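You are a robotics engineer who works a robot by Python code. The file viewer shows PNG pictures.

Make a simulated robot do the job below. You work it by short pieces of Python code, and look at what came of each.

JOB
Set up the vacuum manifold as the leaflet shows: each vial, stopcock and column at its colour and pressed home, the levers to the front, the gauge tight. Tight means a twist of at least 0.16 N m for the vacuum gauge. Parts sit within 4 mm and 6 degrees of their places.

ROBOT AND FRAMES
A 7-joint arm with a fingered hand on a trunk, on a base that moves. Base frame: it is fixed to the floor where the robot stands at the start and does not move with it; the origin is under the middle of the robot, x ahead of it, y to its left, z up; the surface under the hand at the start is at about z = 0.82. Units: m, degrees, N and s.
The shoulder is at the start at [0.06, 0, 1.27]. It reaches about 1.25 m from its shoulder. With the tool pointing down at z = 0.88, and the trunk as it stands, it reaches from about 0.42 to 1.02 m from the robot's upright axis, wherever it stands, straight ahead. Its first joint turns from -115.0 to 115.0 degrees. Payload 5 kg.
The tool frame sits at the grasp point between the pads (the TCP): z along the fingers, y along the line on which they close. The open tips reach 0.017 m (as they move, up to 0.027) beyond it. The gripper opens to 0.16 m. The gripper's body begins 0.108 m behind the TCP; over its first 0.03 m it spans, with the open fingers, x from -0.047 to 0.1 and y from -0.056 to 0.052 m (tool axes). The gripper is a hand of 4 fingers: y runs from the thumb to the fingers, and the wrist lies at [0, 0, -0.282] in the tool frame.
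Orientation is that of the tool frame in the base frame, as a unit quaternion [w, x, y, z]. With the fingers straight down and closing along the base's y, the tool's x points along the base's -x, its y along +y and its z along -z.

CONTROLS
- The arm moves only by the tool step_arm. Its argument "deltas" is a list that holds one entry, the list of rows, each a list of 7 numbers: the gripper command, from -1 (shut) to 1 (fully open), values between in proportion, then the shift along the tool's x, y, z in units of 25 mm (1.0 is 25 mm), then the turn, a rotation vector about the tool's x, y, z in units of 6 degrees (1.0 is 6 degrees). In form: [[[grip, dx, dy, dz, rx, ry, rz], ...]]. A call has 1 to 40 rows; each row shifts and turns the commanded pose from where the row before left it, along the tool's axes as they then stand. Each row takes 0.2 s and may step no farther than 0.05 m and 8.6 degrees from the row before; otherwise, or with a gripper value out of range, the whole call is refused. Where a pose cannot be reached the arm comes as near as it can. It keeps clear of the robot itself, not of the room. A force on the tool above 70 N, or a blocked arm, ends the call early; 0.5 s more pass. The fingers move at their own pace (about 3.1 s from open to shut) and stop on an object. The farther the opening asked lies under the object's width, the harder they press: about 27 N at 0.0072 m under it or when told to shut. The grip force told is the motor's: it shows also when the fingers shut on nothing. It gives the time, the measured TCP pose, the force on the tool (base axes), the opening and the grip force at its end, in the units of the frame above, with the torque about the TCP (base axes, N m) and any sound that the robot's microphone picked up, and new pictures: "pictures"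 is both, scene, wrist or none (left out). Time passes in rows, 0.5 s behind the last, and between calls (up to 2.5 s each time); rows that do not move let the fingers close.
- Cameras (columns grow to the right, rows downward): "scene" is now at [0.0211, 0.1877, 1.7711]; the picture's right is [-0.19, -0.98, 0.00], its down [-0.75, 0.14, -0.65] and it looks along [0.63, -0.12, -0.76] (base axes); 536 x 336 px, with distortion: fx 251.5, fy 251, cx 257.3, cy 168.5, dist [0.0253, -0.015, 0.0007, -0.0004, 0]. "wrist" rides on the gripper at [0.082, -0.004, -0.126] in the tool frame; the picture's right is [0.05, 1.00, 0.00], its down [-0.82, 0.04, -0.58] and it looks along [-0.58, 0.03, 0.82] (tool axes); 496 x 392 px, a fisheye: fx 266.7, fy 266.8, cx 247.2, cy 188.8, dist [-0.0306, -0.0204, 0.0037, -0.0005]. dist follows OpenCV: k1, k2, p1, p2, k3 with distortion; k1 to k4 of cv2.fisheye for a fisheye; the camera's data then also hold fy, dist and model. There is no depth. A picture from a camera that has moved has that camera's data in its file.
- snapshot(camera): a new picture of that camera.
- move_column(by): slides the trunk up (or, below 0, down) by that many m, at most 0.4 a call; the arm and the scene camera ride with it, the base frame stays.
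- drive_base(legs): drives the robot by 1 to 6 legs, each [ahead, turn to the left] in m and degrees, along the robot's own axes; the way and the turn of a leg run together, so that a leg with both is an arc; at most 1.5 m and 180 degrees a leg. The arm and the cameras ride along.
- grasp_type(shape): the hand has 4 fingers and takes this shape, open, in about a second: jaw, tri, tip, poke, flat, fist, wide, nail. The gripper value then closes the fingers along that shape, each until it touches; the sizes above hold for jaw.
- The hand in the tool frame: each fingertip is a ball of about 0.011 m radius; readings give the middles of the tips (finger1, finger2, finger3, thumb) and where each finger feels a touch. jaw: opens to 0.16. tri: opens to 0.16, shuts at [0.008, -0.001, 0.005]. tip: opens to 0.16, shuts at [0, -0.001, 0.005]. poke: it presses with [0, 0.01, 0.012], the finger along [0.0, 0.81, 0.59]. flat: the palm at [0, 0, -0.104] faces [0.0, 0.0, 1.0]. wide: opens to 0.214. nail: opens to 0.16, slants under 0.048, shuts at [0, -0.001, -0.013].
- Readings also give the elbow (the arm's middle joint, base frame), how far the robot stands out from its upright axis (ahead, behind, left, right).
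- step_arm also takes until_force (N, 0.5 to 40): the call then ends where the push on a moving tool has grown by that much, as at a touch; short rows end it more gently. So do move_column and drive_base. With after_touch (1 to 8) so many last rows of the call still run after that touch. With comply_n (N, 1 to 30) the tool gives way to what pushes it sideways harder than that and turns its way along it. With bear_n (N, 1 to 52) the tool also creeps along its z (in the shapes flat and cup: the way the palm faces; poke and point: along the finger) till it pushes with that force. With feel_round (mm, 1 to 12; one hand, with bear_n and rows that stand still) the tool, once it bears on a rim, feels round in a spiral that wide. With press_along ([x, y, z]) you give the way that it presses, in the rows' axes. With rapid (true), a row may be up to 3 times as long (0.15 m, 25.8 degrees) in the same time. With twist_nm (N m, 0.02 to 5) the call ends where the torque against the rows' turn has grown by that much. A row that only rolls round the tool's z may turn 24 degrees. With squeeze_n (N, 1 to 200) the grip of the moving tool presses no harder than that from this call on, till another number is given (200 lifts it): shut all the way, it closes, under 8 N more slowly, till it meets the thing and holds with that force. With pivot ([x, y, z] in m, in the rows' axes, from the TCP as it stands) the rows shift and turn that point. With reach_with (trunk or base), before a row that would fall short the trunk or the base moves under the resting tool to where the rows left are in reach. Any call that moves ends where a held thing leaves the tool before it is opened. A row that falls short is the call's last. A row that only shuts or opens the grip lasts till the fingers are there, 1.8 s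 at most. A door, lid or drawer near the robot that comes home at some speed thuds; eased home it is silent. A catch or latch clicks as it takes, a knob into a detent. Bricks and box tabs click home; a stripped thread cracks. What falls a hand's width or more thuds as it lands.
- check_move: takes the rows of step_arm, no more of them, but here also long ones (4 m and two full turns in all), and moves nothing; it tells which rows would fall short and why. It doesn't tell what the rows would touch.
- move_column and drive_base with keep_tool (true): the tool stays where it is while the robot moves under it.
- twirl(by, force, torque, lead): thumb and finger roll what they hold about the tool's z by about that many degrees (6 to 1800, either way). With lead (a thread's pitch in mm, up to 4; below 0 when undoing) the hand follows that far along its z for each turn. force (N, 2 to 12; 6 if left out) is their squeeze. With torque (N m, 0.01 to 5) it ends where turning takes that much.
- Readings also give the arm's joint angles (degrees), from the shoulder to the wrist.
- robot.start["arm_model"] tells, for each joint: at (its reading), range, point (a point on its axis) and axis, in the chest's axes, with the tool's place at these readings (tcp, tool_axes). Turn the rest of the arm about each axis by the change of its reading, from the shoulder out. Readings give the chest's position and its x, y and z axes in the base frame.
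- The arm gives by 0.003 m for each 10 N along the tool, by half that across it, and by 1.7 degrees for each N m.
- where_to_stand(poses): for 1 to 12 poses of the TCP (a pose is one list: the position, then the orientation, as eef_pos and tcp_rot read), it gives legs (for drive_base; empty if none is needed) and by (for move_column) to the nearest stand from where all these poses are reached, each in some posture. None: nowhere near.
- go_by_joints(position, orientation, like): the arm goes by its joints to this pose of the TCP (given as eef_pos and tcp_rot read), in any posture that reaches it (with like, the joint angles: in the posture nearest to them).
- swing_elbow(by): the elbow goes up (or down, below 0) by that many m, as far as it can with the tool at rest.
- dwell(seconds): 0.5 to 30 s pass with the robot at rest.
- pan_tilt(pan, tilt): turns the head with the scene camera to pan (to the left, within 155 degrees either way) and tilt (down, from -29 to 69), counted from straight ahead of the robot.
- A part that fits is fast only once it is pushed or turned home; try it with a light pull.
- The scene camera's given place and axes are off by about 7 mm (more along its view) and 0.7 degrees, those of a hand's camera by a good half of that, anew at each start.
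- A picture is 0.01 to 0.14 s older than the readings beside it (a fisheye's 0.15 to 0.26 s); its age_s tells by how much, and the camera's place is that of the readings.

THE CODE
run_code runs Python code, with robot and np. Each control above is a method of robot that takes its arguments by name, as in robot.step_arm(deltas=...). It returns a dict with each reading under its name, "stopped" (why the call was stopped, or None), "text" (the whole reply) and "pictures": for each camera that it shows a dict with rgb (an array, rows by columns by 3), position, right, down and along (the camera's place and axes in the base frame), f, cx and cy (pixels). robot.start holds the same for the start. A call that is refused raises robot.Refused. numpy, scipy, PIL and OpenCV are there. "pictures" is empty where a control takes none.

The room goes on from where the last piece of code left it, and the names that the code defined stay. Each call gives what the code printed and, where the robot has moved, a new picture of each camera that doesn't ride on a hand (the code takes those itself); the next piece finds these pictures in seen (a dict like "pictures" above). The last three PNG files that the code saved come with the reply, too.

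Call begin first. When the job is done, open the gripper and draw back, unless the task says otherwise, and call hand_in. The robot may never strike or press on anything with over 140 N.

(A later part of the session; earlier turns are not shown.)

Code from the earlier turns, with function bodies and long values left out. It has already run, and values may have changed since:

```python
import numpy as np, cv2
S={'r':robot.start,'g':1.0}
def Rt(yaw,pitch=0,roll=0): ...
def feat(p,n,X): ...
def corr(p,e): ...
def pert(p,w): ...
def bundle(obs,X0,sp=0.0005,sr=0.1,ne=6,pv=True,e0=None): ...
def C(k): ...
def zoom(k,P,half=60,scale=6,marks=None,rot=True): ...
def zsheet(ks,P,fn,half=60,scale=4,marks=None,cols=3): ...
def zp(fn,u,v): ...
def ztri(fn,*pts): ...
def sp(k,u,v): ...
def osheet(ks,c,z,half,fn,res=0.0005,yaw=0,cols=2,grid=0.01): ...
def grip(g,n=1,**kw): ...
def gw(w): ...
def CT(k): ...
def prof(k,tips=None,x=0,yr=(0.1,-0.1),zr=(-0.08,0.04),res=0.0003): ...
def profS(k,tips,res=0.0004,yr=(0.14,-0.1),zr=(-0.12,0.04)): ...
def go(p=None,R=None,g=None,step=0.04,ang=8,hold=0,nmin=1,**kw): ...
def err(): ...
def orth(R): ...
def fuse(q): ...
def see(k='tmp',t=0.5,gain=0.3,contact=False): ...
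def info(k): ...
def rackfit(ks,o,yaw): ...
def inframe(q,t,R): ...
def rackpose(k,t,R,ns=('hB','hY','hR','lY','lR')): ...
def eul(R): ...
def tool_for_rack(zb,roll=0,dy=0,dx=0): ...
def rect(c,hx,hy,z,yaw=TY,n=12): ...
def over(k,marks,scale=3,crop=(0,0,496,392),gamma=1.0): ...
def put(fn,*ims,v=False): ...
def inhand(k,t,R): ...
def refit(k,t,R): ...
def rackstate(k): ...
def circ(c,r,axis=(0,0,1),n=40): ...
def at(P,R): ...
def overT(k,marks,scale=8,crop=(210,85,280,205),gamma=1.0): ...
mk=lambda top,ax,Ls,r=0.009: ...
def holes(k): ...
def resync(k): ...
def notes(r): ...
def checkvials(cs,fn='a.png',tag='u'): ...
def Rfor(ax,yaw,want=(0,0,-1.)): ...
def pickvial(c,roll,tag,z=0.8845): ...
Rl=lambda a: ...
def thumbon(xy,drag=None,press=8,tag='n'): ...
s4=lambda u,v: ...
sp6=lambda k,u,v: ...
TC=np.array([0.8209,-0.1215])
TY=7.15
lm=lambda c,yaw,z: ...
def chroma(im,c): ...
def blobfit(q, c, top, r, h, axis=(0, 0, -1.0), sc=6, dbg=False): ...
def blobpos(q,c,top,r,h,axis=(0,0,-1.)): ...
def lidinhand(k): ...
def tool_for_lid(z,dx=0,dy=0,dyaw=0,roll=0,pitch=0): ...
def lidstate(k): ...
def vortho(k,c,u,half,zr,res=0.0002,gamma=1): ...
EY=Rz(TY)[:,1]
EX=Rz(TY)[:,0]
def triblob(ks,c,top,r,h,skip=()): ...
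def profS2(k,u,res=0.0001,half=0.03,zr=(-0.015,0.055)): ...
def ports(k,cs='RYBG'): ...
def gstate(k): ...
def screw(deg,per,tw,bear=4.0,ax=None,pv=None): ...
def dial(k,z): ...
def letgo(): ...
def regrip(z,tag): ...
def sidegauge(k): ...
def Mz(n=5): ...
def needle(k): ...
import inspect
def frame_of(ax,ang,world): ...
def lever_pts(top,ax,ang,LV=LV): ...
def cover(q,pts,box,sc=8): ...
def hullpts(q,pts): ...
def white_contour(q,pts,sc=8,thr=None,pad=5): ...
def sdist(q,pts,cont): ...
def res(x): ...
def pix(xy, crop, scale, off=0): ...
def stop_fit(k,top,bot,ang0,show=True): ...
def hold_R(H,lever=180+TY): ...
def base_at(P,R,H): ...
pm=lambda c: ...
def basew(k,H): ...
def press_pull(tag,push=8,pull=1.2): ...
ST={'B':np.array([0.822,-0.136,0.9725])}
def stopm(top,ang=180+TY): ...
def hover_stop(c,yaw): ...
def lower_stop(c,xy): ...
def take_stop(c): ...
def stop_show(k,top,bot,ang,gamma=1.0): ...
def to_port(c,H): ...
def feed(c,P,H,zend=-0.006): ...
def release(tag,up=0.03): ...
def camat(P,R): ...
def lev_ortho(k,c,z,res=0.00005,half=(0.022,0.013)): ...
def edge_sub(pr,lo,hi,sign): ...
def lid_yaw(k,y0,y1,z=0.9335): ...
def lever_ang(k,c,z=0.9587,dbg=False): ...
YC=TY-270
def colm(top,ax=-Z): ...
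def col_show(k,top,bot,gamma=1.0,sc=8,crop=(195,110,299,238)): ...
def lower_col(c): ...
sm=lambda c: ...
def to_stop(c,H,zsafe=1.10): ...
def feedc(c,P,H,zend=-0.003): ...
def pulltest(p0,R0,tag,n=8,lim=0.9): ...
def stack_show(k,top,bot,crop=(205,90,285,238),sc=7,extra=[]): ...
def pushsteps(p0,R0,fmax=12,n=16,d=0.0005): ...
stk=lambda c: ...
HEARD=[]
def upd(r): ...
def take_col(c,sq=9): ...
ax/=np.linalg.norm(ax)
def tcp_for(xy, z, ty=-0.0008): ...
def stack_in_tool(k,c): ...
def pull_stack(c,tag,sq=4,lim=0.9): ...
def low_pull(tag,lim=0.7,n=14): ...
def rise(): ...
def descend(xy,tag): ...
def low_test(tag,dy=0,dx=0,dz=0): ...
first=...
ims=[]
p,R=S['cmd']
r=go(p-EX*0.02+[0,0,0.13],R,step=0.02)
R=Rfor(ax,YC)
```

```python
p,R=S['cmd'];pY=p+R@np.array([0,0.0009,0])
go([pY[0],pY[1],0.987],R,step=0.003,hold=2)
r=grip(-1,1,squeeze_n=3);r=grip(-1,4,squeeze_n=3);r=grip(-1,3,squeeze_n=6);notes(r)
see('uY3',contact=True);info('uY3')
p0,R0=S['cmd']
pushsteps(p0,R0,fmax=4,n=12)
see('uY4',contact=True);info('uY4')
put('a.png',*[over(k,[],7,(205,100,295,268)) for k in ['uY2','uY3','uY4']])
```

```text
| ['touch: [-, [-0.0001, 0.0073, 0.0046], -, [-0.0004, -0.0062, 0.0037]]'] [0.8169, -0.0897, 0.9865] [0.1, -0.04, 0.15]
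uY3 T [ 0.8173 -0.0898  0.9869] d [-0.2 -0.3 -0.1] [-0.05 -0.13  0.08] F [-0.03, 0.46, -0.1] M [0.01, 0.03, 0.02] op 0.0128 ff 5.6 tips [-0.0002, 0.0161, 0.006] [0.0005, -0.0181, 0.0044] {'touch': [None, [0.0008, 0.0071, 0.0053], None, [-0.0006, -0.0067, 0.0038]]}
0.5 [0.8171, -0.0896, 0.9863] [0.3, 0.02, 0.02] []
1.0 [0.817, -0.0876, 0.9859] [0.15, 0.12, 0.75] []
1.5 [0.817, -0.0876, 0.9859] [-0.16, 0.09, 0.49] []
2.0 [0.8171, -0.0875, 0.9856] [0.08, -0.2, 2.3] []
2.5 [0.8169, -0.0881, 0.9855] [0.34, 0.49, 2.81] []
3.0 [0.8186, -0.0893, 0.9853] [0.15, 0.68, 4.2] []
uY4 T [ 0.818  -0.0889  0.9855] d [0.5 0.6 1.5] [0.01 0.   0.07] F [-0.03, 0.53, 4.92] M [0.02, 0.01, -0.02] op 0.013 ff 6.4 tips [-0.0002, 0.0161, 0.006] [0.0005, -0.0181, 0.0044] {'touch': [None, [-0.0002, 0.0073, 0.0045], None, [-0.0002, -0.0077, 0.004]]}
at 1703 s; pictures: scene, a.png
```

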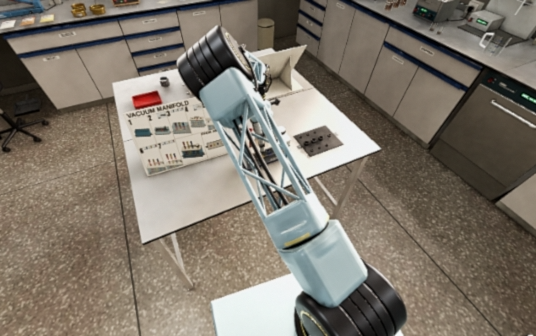

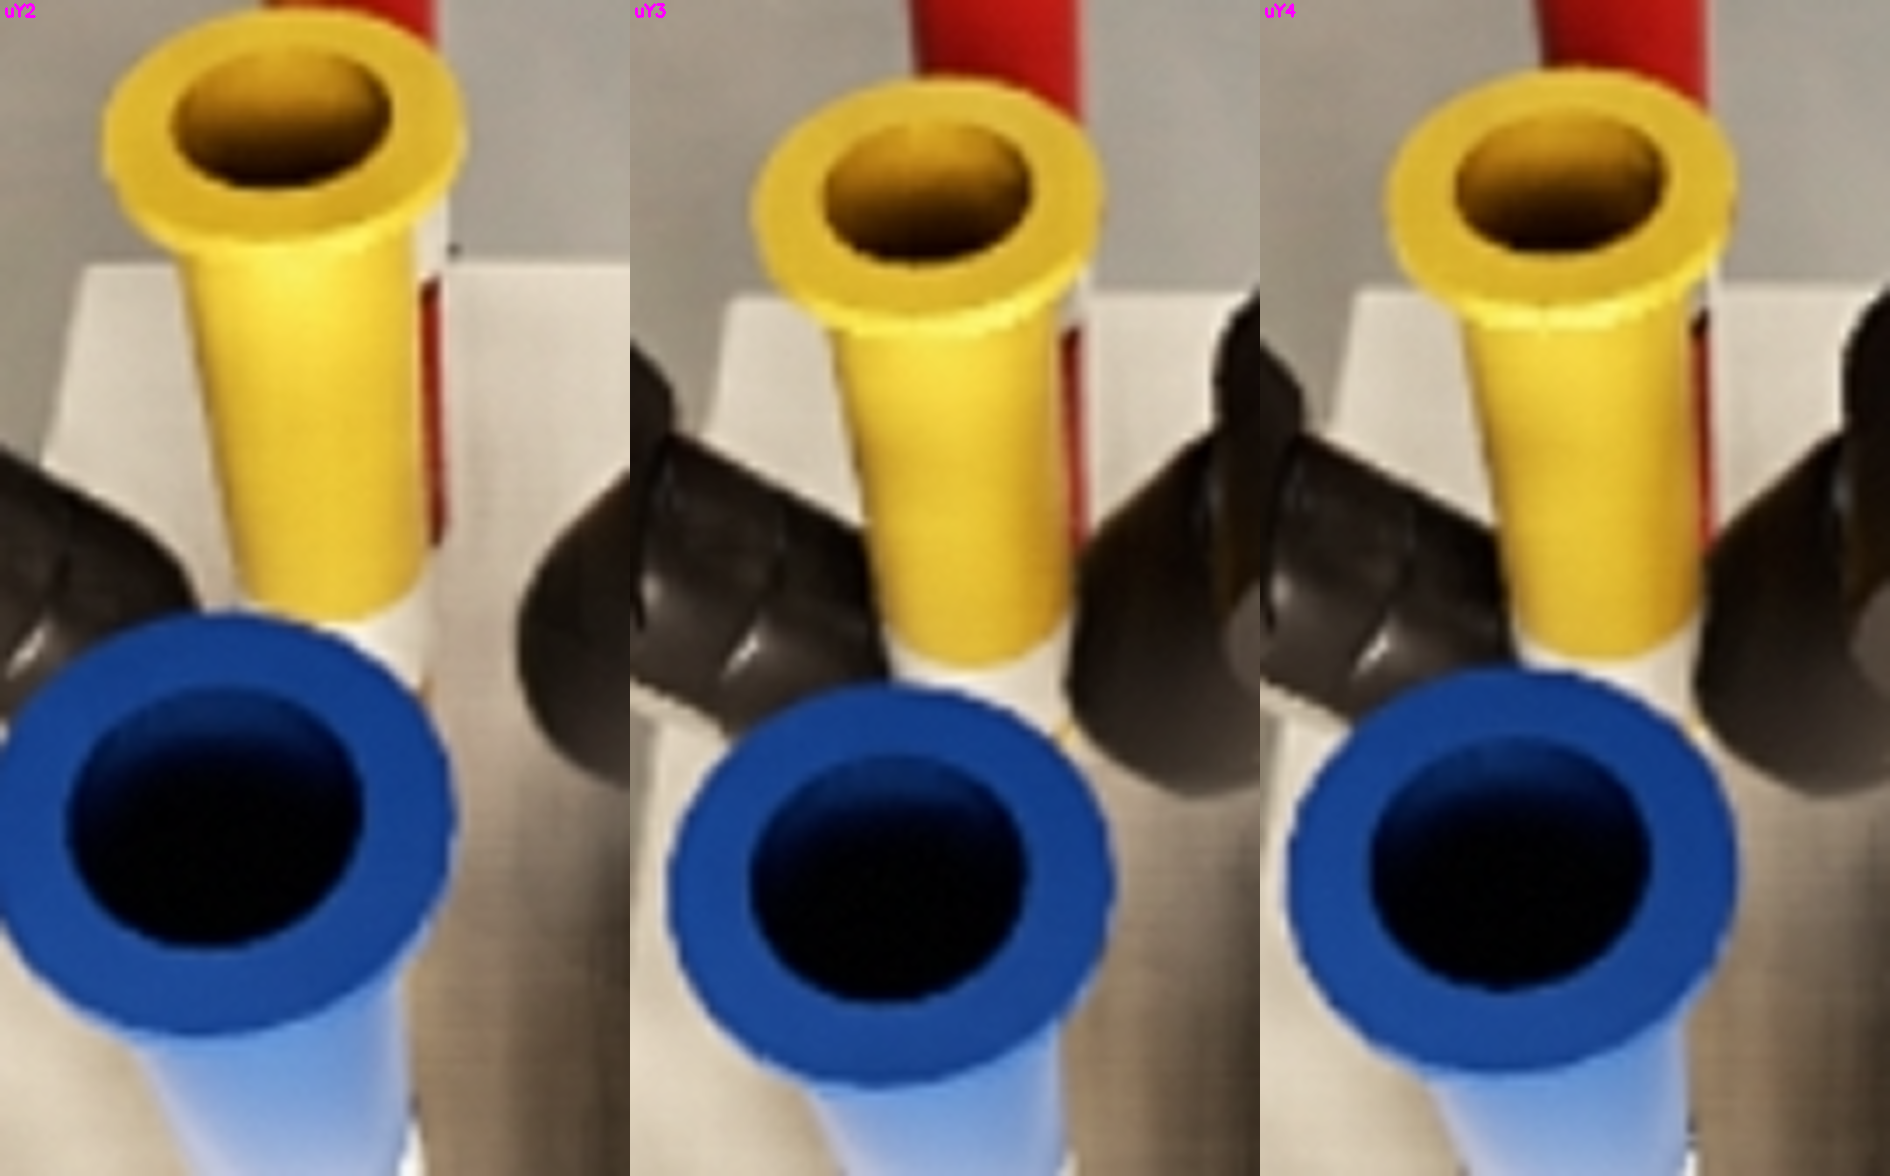

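```python
go(p0-[0,0,0.001],R0,step=0.001,hold=2)
r=grip(gw(0.022),4);notes(r)
r=go([pY[0],pY[1],0.980],R,step=0.002,until_force=1.5);notes(r)
see('uY5');info('uY5')
r=grip(-1,1,squeeze_n=2);notes(r)
r=grip(-1,5,squeeze_n=2);notes(r)
see('uY6',contact=True);info('uY6')
p0,R0=S['cmd']
pushsteps(p0,R0,fmax=4.5,n=14)
see('uY7',contact=True);info('uY7')
put('a.png',*[over(k,[],7,(205,100,295,268)) for k in ['uY5','uY6','uY7']])
```

```text
| [] [0.8183, -0.0889, 0.9856] [0.06, -0.01, 0.24]
  | [] [0.8171, -0.0897, 0.9795] [-0.1, 0.3, 0.5]
uY5 T [ 0.8172 -0.0891  0.9798] d [-0.4  0.7 -0.4] [-0.05 -0.05  0.06] F [-0.22, -0.12, 0.27] M [0.02, 0.01, 0.05] op 0.0221 ff 0.0 tips [-0.0004, 0.02, 0.006] [-0.0004, -0.0232, 0.0038] {}
  | ['touch: [-, [0.0009, 0.0084, 0.0048], -, [0.0016, -0.0074, 0.0043]]'] [0.8171, -0.0897, 0.9796] [0.11, 0.06, 0.38]
  | ['touch: [-, [0.001, 0.008, 0.0049], -, [0.0011, -0.0069, 0.0042]]'] [0.8171, -0.0897, 0.9796] [-0.05, -0.1, 0.13]
uY6 T [ 0.8171 -0.0888  0.9797] d [-0.3  0.5 -0.2] [-0.03 -0.03  0.04] F [0.32, -0.11, 0.56] M [0.0, -0.02, -0.03] op 0.0106 ff 1.8 tips [-0.0001, 0.0152, 0.006] [0.0008, -0.018, 0.0033] {'touch': [None, [0.0014, 0.0082, 0.005], None, [0.0016, -0.0065, 0.0042]]}
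0.5 [0.8171, -0.0897, 0.9796] [0.0, 0.05, 0.43] []
1.0 [0.8174, -0.0895, 0.979] [0.31, 0.19, 1.15] []
1.5 [0.8174, -0.0895, 0.9791] [0.13, 0.03, 0.82] []
2.0 [0.8163, -0.0887, 0.9788] [-0.24, 0.27, 1.82] []
2.5 [0.8163, -0.0887, 0.9788] [0.06, 0.12, 1.9] []
   !!! 1715.6 ['heard: snap']
3.0 [0.8166, -0.0887, 0.9787] [0.63, -0.01, 2.77] ['heard: snap']
uY7 T [ 0.8175 -0.0888  0.9785] d [0.1 0.5 1.6] [-0.04 -0.08  0.05] F [1.02, 0.28, 3.24] M [0.01, 0.04, 0.0] op 0.0103 ff 2.2 tips [-0.0001, 0.0152, 0.006] [0.0008, -0.018, 0.0033] {'touch': [None, [0.0007, 0.0101, 0.0091], None, [0.0008, -0.0065, 0.0037]]}
at 1716 s; pictures: scene, a.png
```

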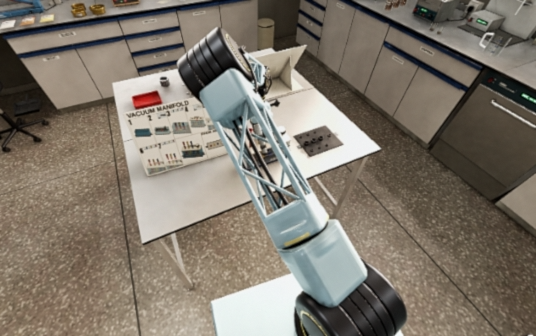

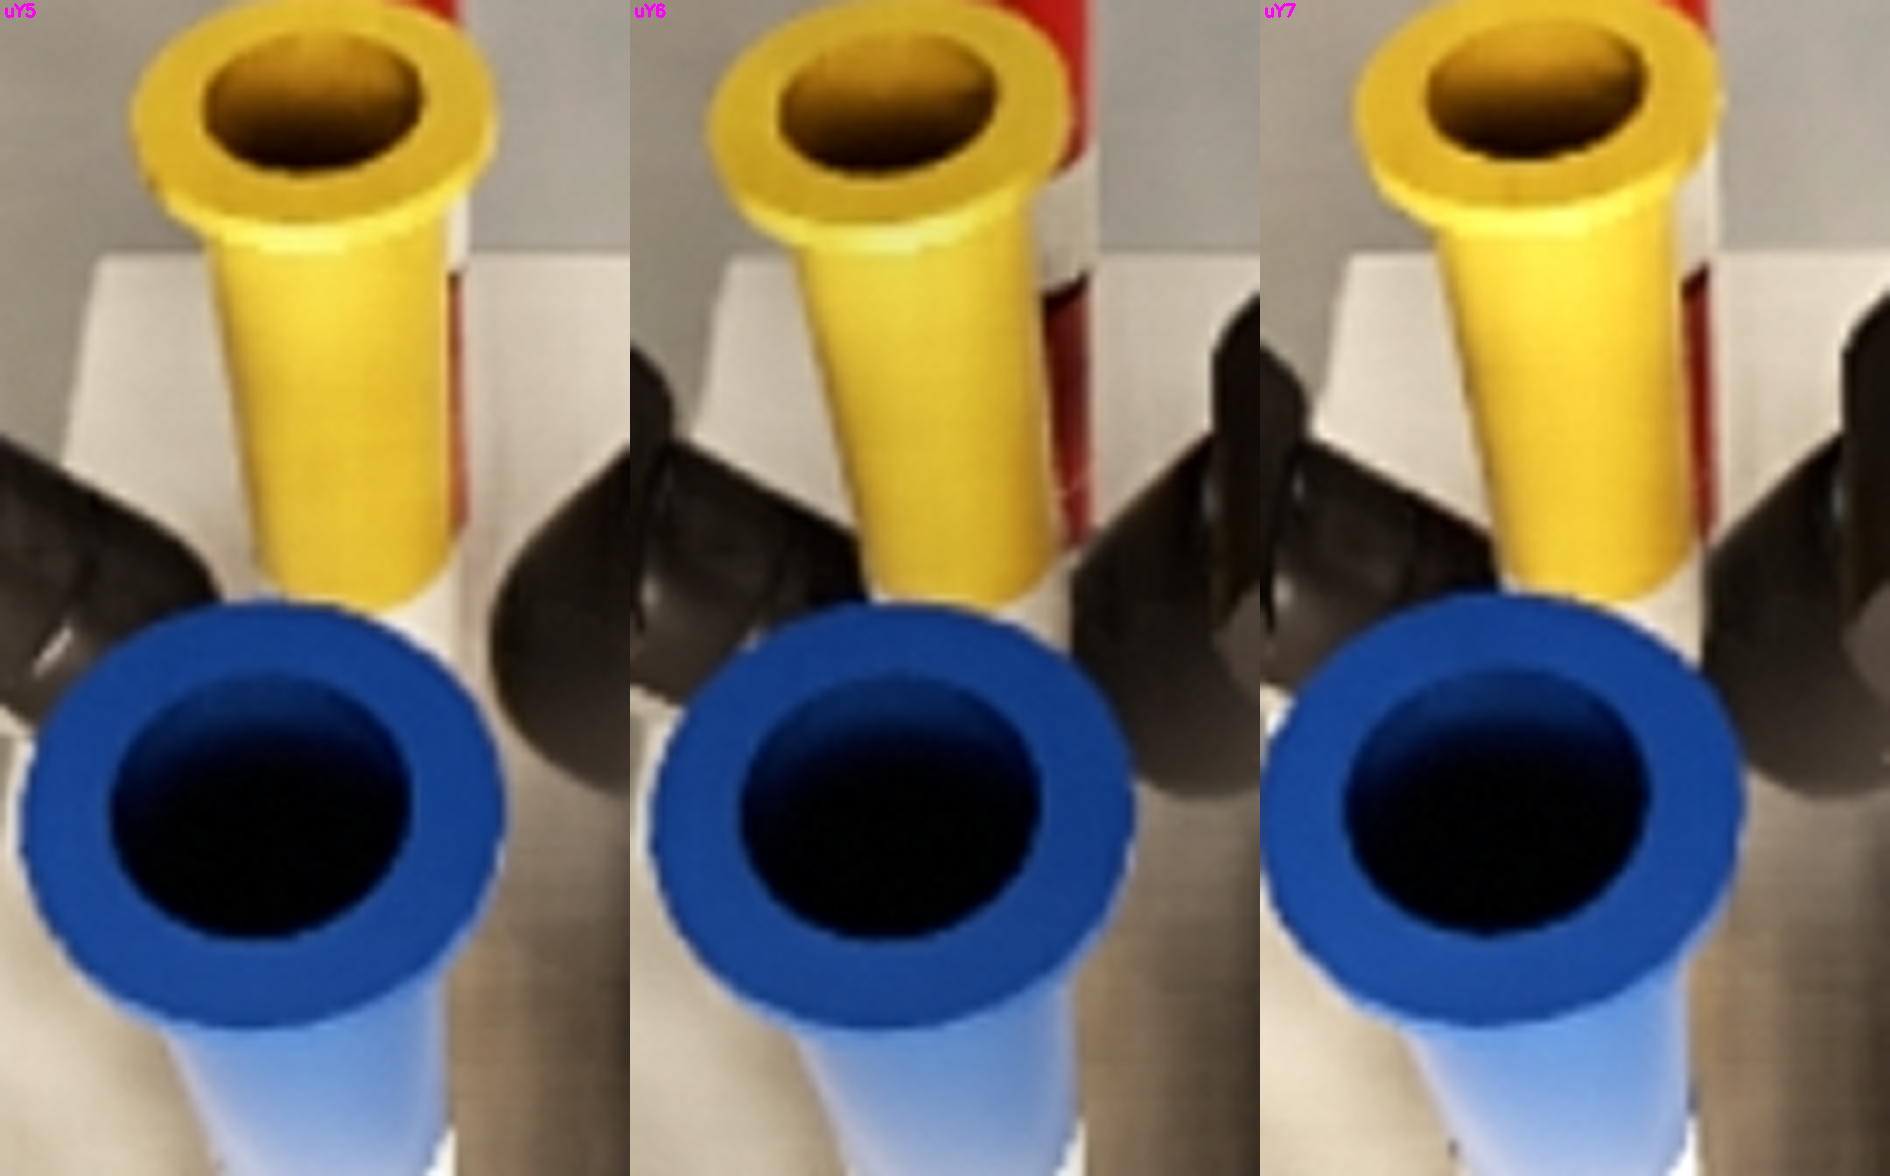

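```python
p,R0=S['cmd']
r=go(p+[0,0,0.0012],R0,step=0.0006,hold=2);notes(r)
r=grip(gw(0.024),4);notes(r)
see('uY8',contact=True);resync('uY8')
rise()
R=Rfor(ax,YC)
descend(np.array([0.8175,-0.0893])+EY[:2]*0.045,'uR')
print(HEARD)
```

```text
| ['touch: [-, [0.0006, 0.0081, 0.0071], -, [0.0007, -0.0074, 0.0037]]'] [0.818, -0.0883, 0.9795] [0.78, 0.03, 1.3]
  | [] [0.8179, -0.0883, 0.9792] [0.29, -0.22, 0.55]
  | [] [0.8168, -0.0896, 1.0681] [-1.0, 0.7, 0.1]
  | [] [0.8123, -0.0449, 1.0035] [-0.2, 0.1, 0.7]
  | [] [0.8118, -0.0455, 0.9808] [-0.1, -0.8, -0.6]
uR2 T [ 0.812  -0.0446  0.9806] d [0.1 0.  0.3] [ 0.08 -0.1   0.11] F [-0.01, -0.07, 0.06] M [0.0, 0.0, -0.02] op 0.026 ff 0.0 tips [-0.0001, 0.0229, 0.0055] [0.0001, -0.0252, 0.0042] {}
[(1393.4, ['heard: snap, pop']), (1420.1, ['heard: snap']), (1482.3, ['heard: snap, pop']), (1527.4, ['heard: snap']), (1535.3, ['heard: pop']), (1570.0, ['heard: snap']), (1643.5, ['heard: pop']), (1715.6, ['heard: snap'])]
at 1736 s; pictures: scene, a.png
```

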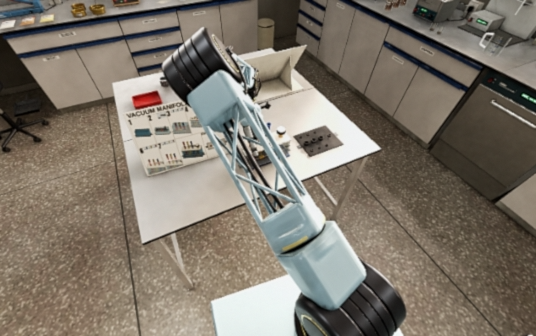

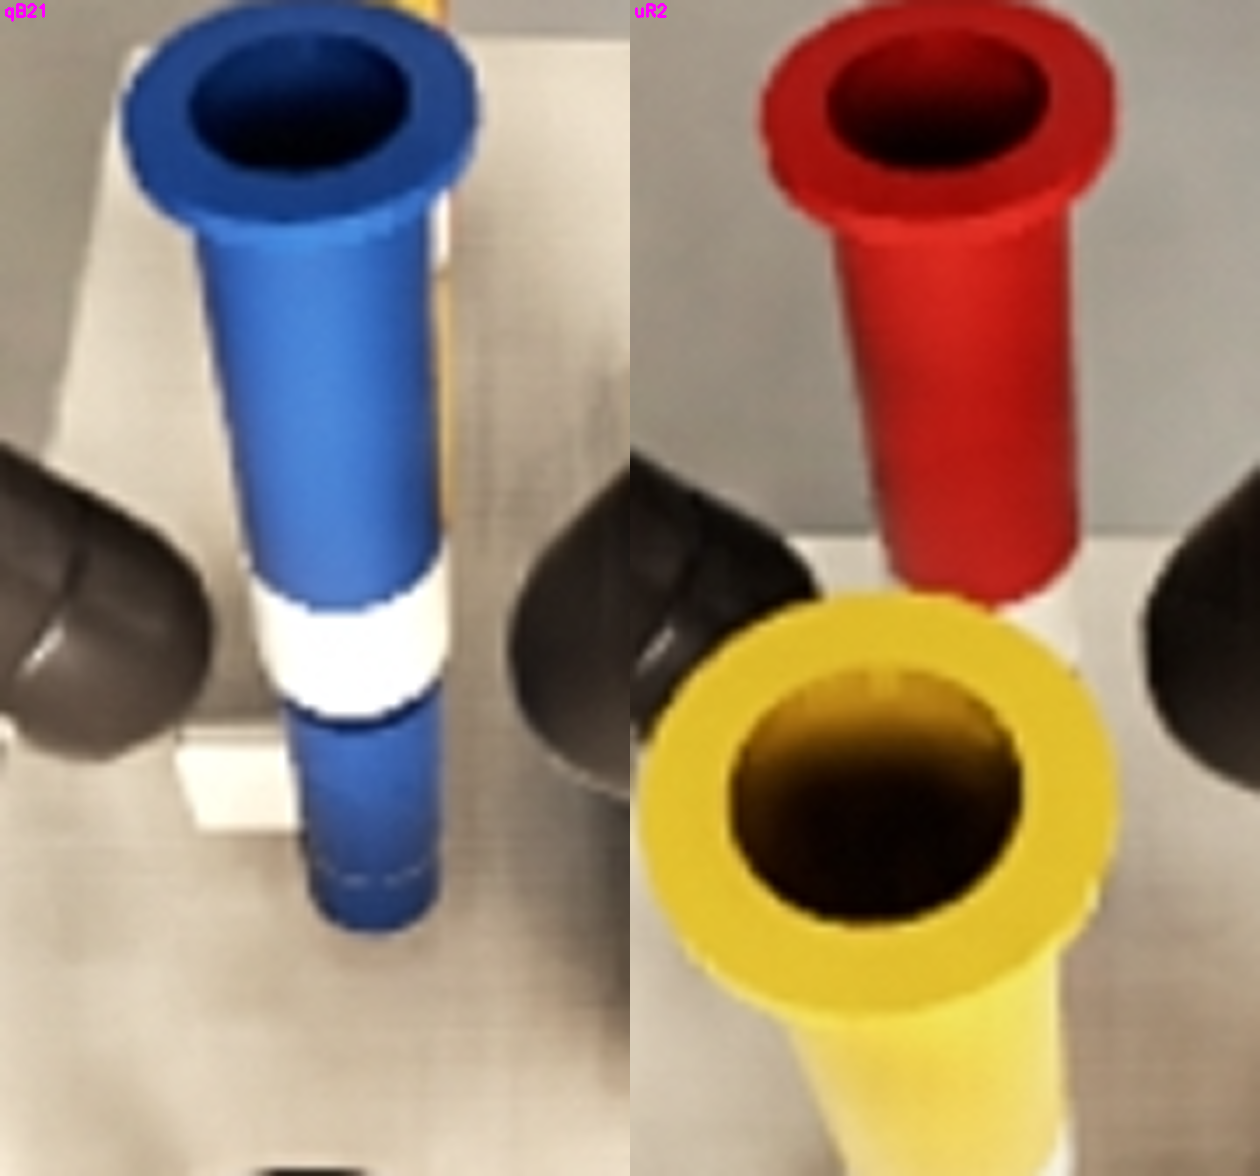

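```python
p,R=S['cmd'];go(p+R@np.array([0,-0.0003,0.0004]),R,hold=2)
r=grip(-1,1,squeeze_n=2);notes(r)
r=grip(-1,5,squeeze_n=2);notes(r)
see('uR3',contact=True);info('uR3')
p0,R0=S['cmd']
pushsteps(p0,R0,fmax=4.8,n=14)
see('uR4',contact=True);info('uR4')
put('a.png',*[over(k,[],7,(205,100,295,268)) for k in ['uR2','uR3','uR4']])
```

```text
| ['touch: [-, [0.001, 0.007, 0.0053], -, [-0.0009, -0.0081, 0.0043]]'] [0.8118, -0.0453, 0.9807] [-0.47, -0.2, 0.18]
  | ['touch: [-, [0.0013, 0.0069, 0.005], -, [0.0002, -0.0084, 0.0028]]'] [0.8118, -0.0452, 0.9805] [-0.46, -0.02, -0.16]
uR3 T [ 0.8115 -0.0451  0.9803] d [-0.7 -0.5  0.2] [-0.06  0.02  0.04] F [-0.47, 0.35, 0.31] M [0.01, -0.02, -0.01] op 0.0127 ff 2.0 tips [-0.0001, 0.0163, 0.0062] [0.0005, -0.019, 0.0049] {'touch': [None, [0.001, 0.0073, 0.0053], None, [0.0002, -0.0079, 0.003]]}
0.5 [0.8118, -0.0452, 0.9805] [-0.58, 0.03, -0.01] []
1.0 [0.812, -0.0448, 0.9777] [-0.44, -0.15, 1.16] []
1.5 [0.8119, -0.0448, 0.9775] [-0.72, -0.21, 2.64] []
2.0 [0.812, -0.0447, 0.9775] [-0.74, 0.16, 2.49] []
2.5 [0.8119, -0.0448, 0.9774] [-0.48, -0.46, 3.21] []
3.0 [0.8118, -0.0448, 0.9772] [-1.12, -0.32, 4.63] []
3.5 [0.8118, -0.0448, 0.9772] [-1.13, -0.12, 4.6] []
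4.0 [0.8121, -0.0445, 0.9765] [-1.4, -0.31, 6.65] []
uR4 T [ 0.812  -0.0451  0.9775] d [-0.2 -0.5  1.4] [-0.09  0.01  0.03] F [-1.48, -0.3, 6.98] M [-0.02, 0.07, 0.0] op 0.0133 ff 1.9 tips [-0.0003, 0.0157, 0.0067] [0.0005, -0.019, 0.0049] {'touch': [None, [0.0011, 0.0114, 0.0152], None, [-0.0002, -0.0075, 0.0029]]}
at 1747 s; pictures: scene, a.png
```

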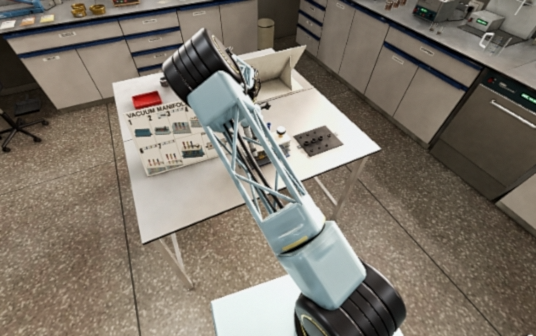

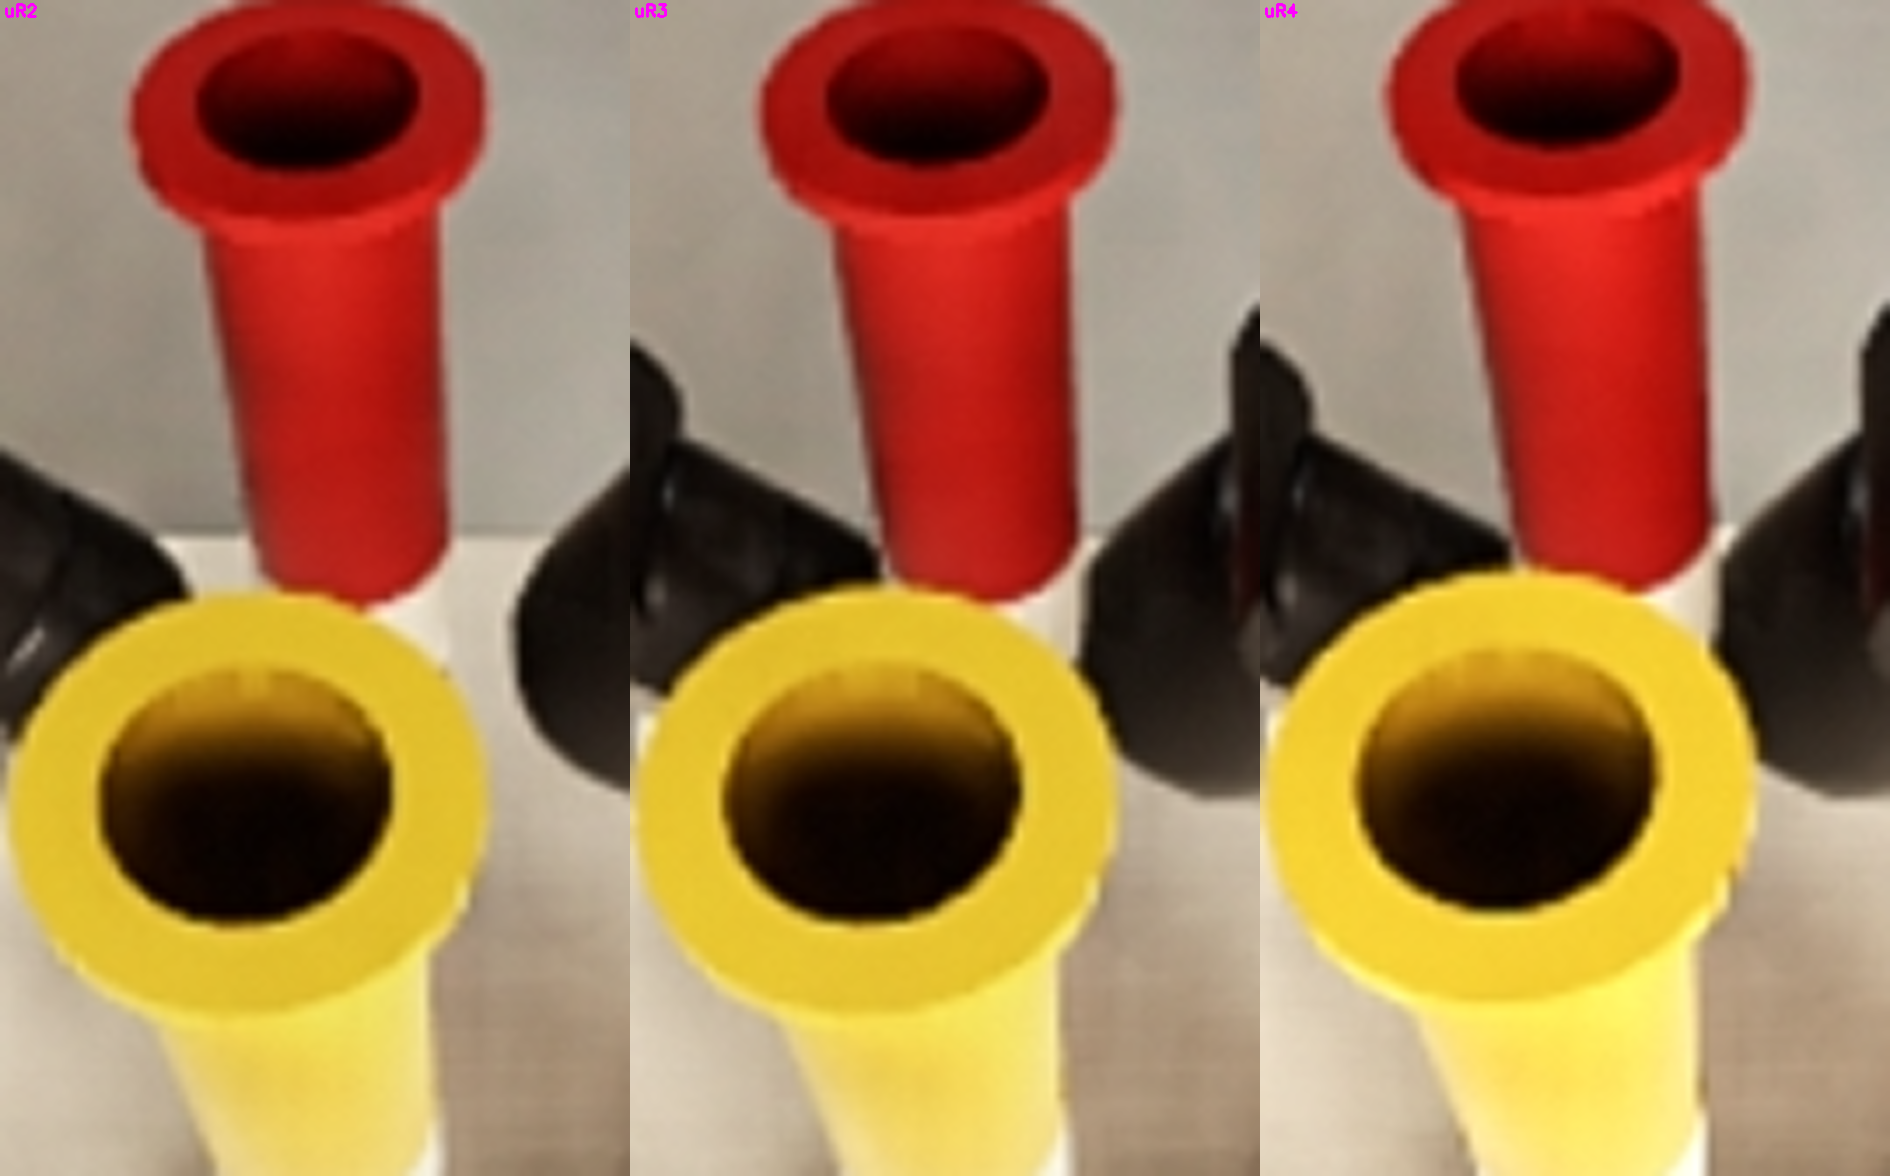

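```python
p,R0=S['cmd']
for i in range(1,9):
    r=go(p+[0,0,0.0005*i],R0,hold=3);print(r['eef_pos'],r['mean force'])
    if r['mean force'][2]<1.8: break
r=grip(gw(0.024),4);notes(r)
see('uR5',contact=True);resync('uR5')
rise()
R=Rfor(ax,YC)
descend(np.array([0.8175,-0.0895])-EY[:2]*0.045,'uB')
print(HEARD[-2:])
```

```text
[0.8121, -0.0445, 0.9766] [-0.75, -0.14, 4.98]
[0.8121, -0.0445, 0.9766] [-0.98, -0.09, 5.4]
[0.8121, -0.0445, 0.9767] [-0.5, -0.65, 3.24]
[0.8121, -0.0445, 0.9767] [-0.56, -0.52, 3.26]
[0.8118, -0.0455, 0.9777] [-1.25, 0.42, 1.74]
  | [] [0.8123, -0.0449, 0.9775] [-0.25, 0.0, 1.22]
  | [] [0.8098, -0.0451, 1.0701] [0.4, 0.7, 0.2]
  | [] [0.8226, -0.1331, 1.0024] [0.4, 1.4, -0.2]
  | [] [0.8223, -0.1343, 0.9796] [0.0, 0.4, -0.6]
uB2 T [ 0.8225 -0.1345  0.9805] d [-0.6 -0.3  0.2] [ 0.07 -0.06  0.1 ] F [-0.15, 0.21, 0.18] M [0.01, -0.02, -0.04] op 0.0273 ff 0.1 tips [0.0001, 0.0221, 0.0059] [-0.0006, -0.0264, 0.0036] {}
[(1643.5, ['heard: pop']), (1715.6, ['heard: snap'])]
at 1771 s; pictures: scene, a.png
```

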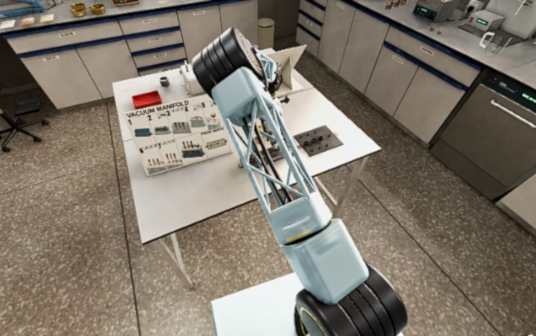

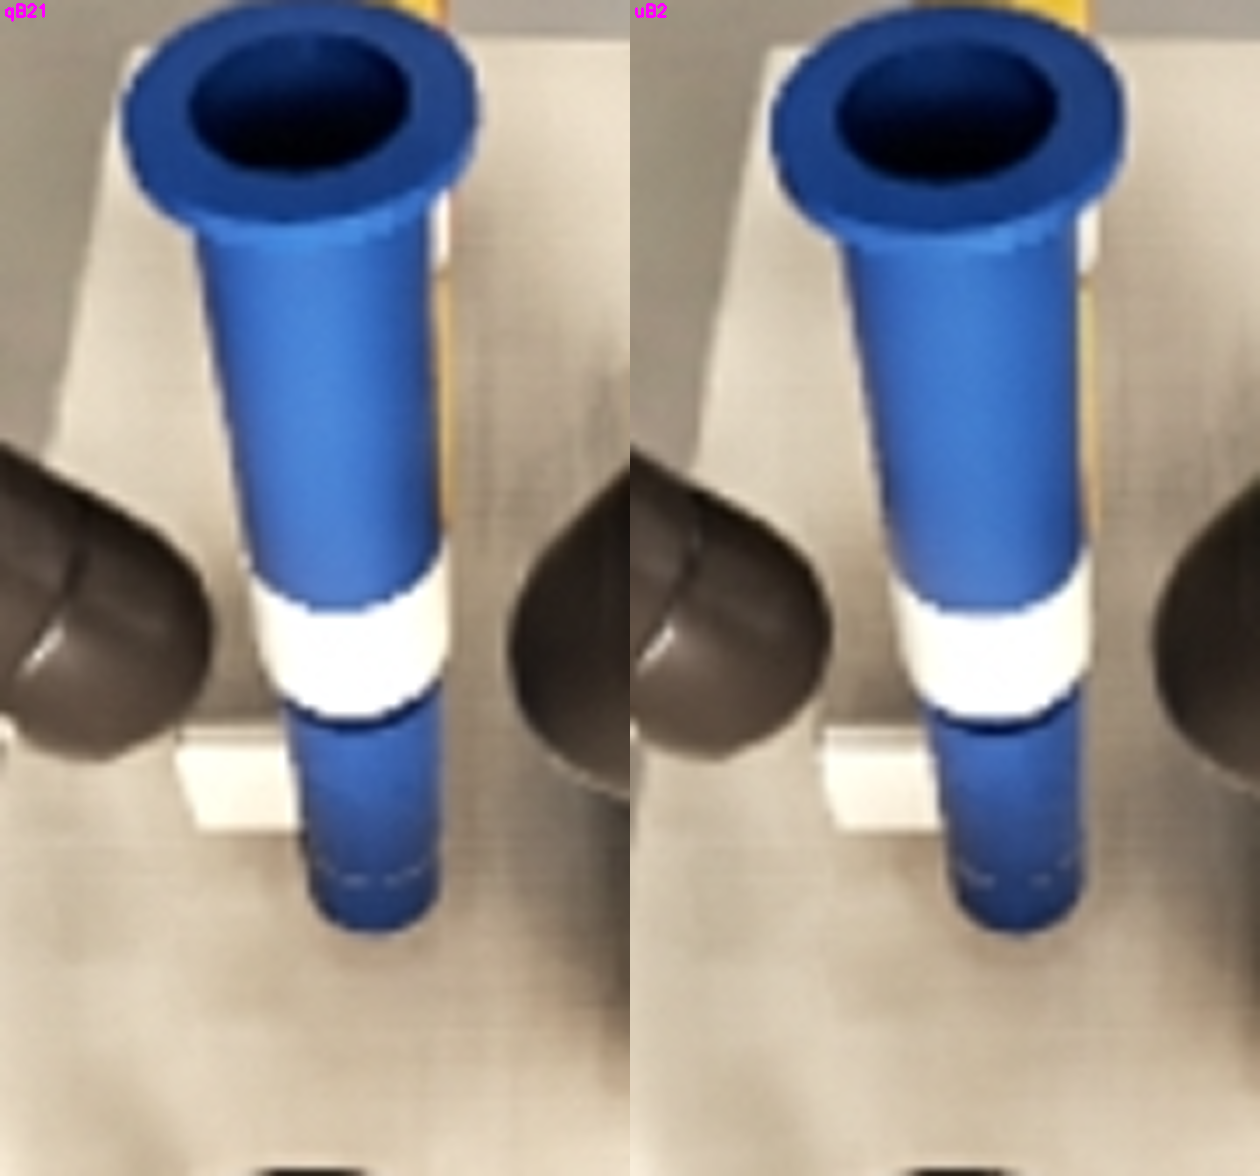

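```python
p,R=S['cmd'];go(p+R@np.array([0,-0.0004,0.0004]),R,hold=2)
n0=len(HEARD)
r=grip(-1,1,squeeze_n=2);notes(r)
r=grip(-1,5,squeeze_n=2);notes(r)
see('uB3',contact=True);info('uB3')
p0,R0=S['cmd']
pushsteps(p0,R0,fmax=4.2,n=14)
see('uB4',contact=True);info('uB4')
if len(HEARD)==n0:
    p,R0=S['cmd']
    for i in range(1,9):
        r=go(p+[0,0,0.0005*i],R0,hold=3);print(r['eef_pos'],r['mean force'])
        if r['mean force'][2]<1.8: break
    r=grip(gw(0.024),4);notes(r)
    see('uB5',contact=True);resync('uB5')
    rise()
print(HEARD[-2:])
put('a.png',*[over(k,[],7,(205,100,295,268)) for k in ['uB2','uB3','uB4']])
```

```text
| ['touch: [-, [-0.0007, 0.0054, 0.0053], -, [0.0002, -0.0082, 0.0042]]'] [0.8222, -0.1344, 0.9799] [0.0, -0.07, 0.17]
  | ['touch: [-, [0.0004, 0.0059, 0.0046], -, [-0.0001, -0.0082, 0.0048]]'] [0.8223, -0.1344, 0.9799] [0.0, -0.13, -0.02]
uB3 T [ 0.8222 -0.1346  0.9805] d [-0.8 -0.3  0.5] [ 0.05 -0.03  0.07] F [-0.13, -0.07, 0.07] M [0.01, 0.02, 0.0] op 0.0126 ff 2.1 tips [0.0001, 0.0149, 0.0062] [-0.0004, -0.0185, 0.0037] {'touch': [None, [0.0, 0.0062, 0.0052], None, [0.0002, -0.0078, 0.0043]]}
0.5 [0.8224, -0.1343, 0.9798] [-0.33, -0.22, 0.45] []
1.0 [0.8225, -0.1343, 0.9792] [0.38, -0.18, 1.59] []
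1.5 [0.8229, -0.1347, 0.9796] [-0.68, 0.0, 1.88] []
2.0 [0.8242, -0.1349, 0.9789] [-0.17, -0.09, 1.38] []
2.5 [0.8241, -0.1349, 0.9789] [0.03, -0.32, 1.16] []
3.0 [0.8241, -0.1351, 0.9785] [-0.45, 0.1, 2.11] []
3.5 [0.8241, -0.1351, 0.9785] [-0.12, 0.47, 2.9] []
4.0 [0.8227, -0.1348, 0.9774] [-0.69, 0.38, 4.52] []
uB4 T [ 0.8224 -0.1344  0.9782] d [-0.6 -0.1  2.2] [-0.05  0.01 -0.01] F [-0.67, 0.03, 4.3] M [-0.01, 0.07, -0.01] op 0.0129 ff 2.0 tips [0.0001, 0.0149, 0.0062] [-0.0004, -0.0185, 0.0037] {'touch': [None, [0.0009, 0.0104, 0.0131], None, [-0.0004, -0.0081, 0.0029]]}
[0.8227, -0.1348, 0.9775] [-0.31, 0.29, 3.03]
[0.8227, -0.1348, 0.9775] [-0.32, 0.46, 3.17]
[0.8228, -0.1347, 0.9776] [-0.12, 0.05, 1.25]
  | [] [0.8229, -0.1347, 0.9773] [0.0, -0.13, 0.28]
  | [] [0.8222, -0.1344, 1.0702] [-0.3, -0.2, 0.0]
[(1643.5, ['heard: pop']), (1715.6, ['heard: snap'])]
at 1793 s; pictures: scene, a.png
```

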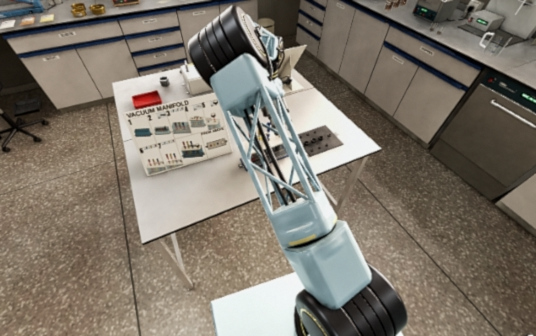

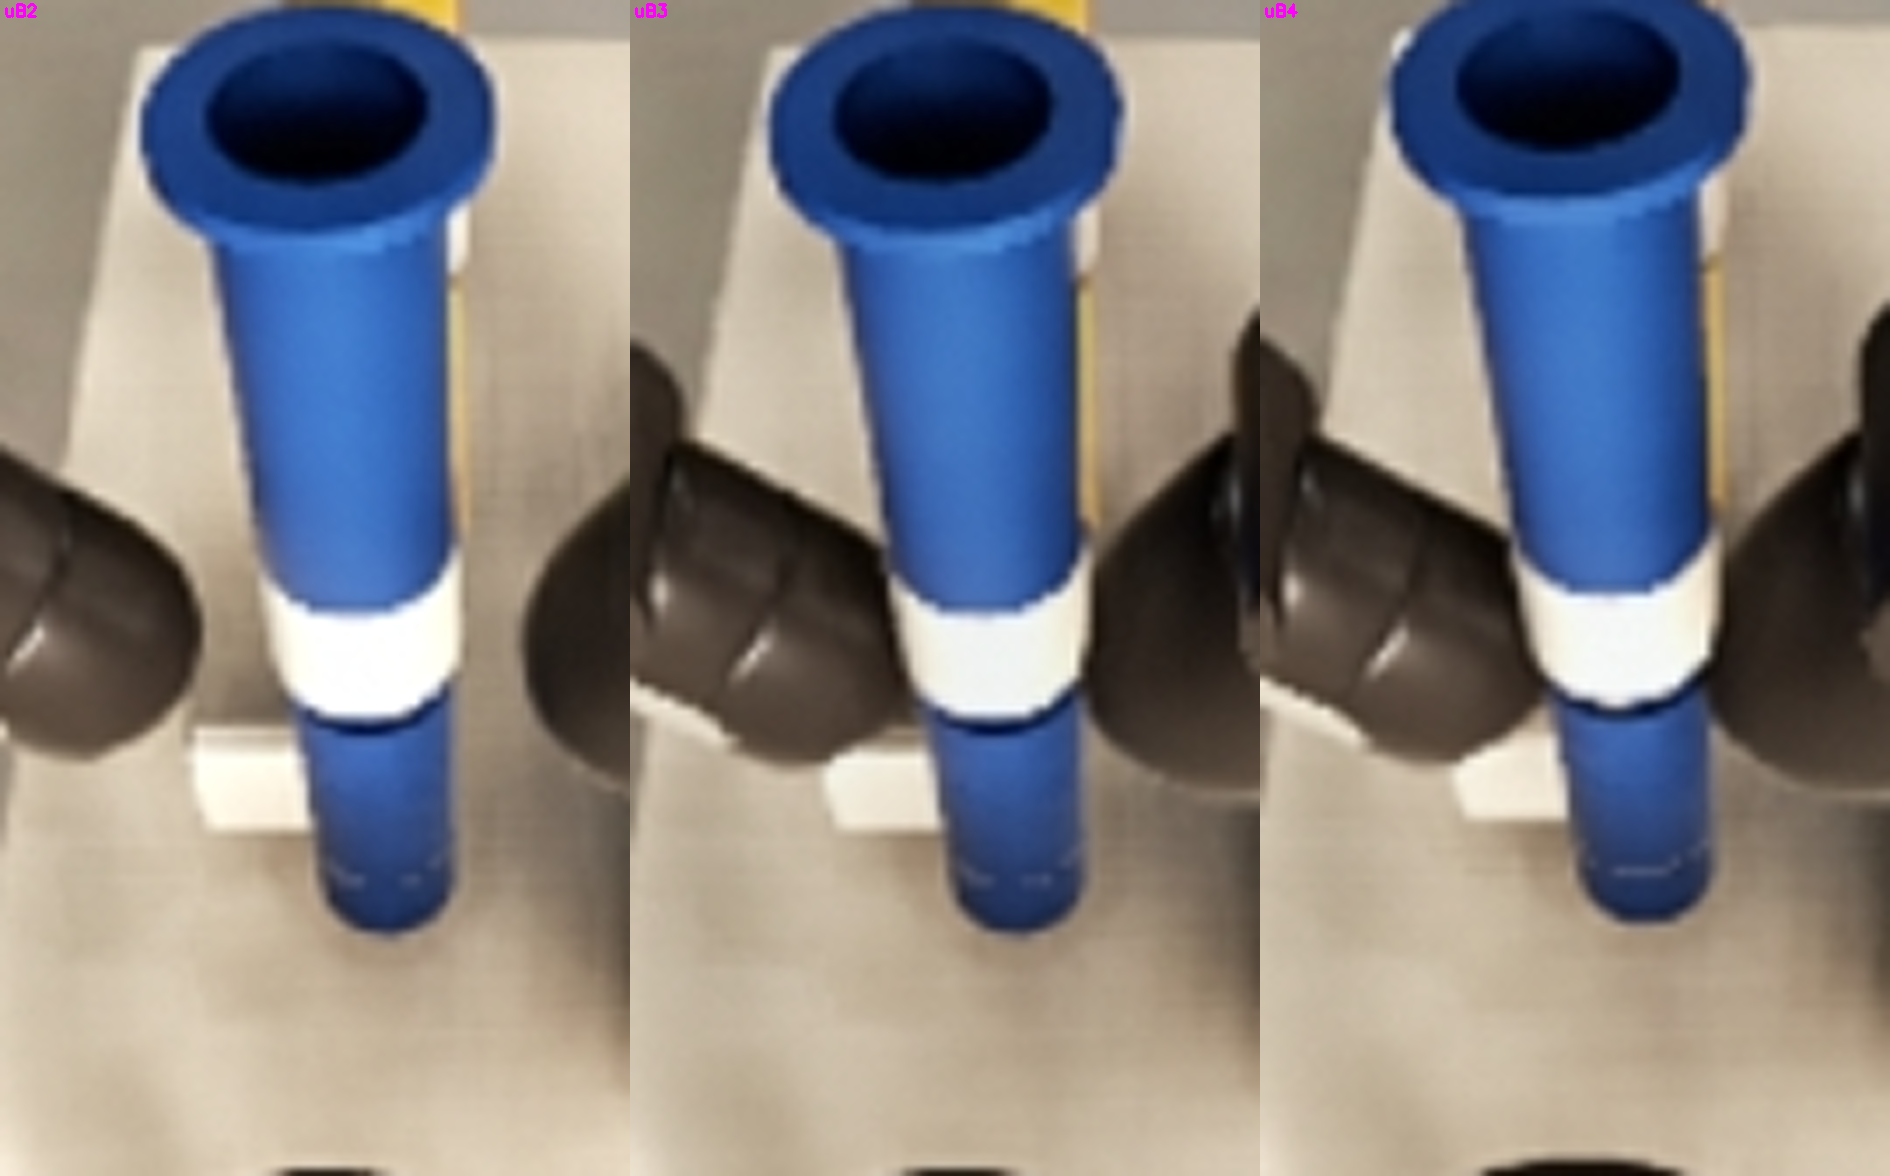

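```python
R=Rfor(ax,YC)
go([0.824,-0.135,1.085],R,step=0.02,hold=1);see('F0');see('F0')
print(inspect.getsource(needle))
try: print('needle',needle('F0'),needle('qB1'),needle('pB7'))
except Exception as e: print(e)
go([0.76,-0.10,1.09],R,step=0.02)
R=Rt(TY-180,16)
go([0.73,-0.10,1.07],R,ang=6,step=0.02)
first=True
for c in 'RYB':
    ST[c]=ST[c]-EY*0.001
    p=camat(np.array([*ST[c][:2],1.085])-EX*0.038,R)
    if first: go([p[0]-0.01,p[1],1.03],R,step=0.02);first=False
    r=go(p,R,step=0.008,until_force=1.5);assert not r['stopped']
    k='O'+c;see(k);see(k)
ims=[]
for c in 'RYB':
    im,a,b=lev_ortho('O'+c,c,0.9587);im=(255*(im/255.)**1.3).astype(np.uint8);im=im.copy()
    for y in (-0.004,0.004): x=int(np.argmin(abs(b-y)));cv2.line(im,(x,0),(x,im.shape[0]),(0,255,0),1)
    ims.append(im)
put('a.png',*ims)
osheet(['OR','OB'],np.array(TC[:2])-EX[:2]*0.025,0.9335,(0.035,0.13),'b.png',res=0.0002,yaw=TY,cols=1)
```

```text
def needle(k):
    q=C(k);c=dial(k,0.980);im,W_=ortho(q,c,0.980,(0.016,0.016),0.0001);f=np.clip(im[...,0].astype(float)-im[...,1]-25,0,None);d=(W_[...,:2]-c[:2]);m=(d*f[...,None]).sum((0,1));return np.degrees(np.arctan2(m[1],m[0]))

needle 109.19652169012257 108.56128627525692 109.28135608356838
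at 1812 s; pictures: scene, a.png, b.png
```

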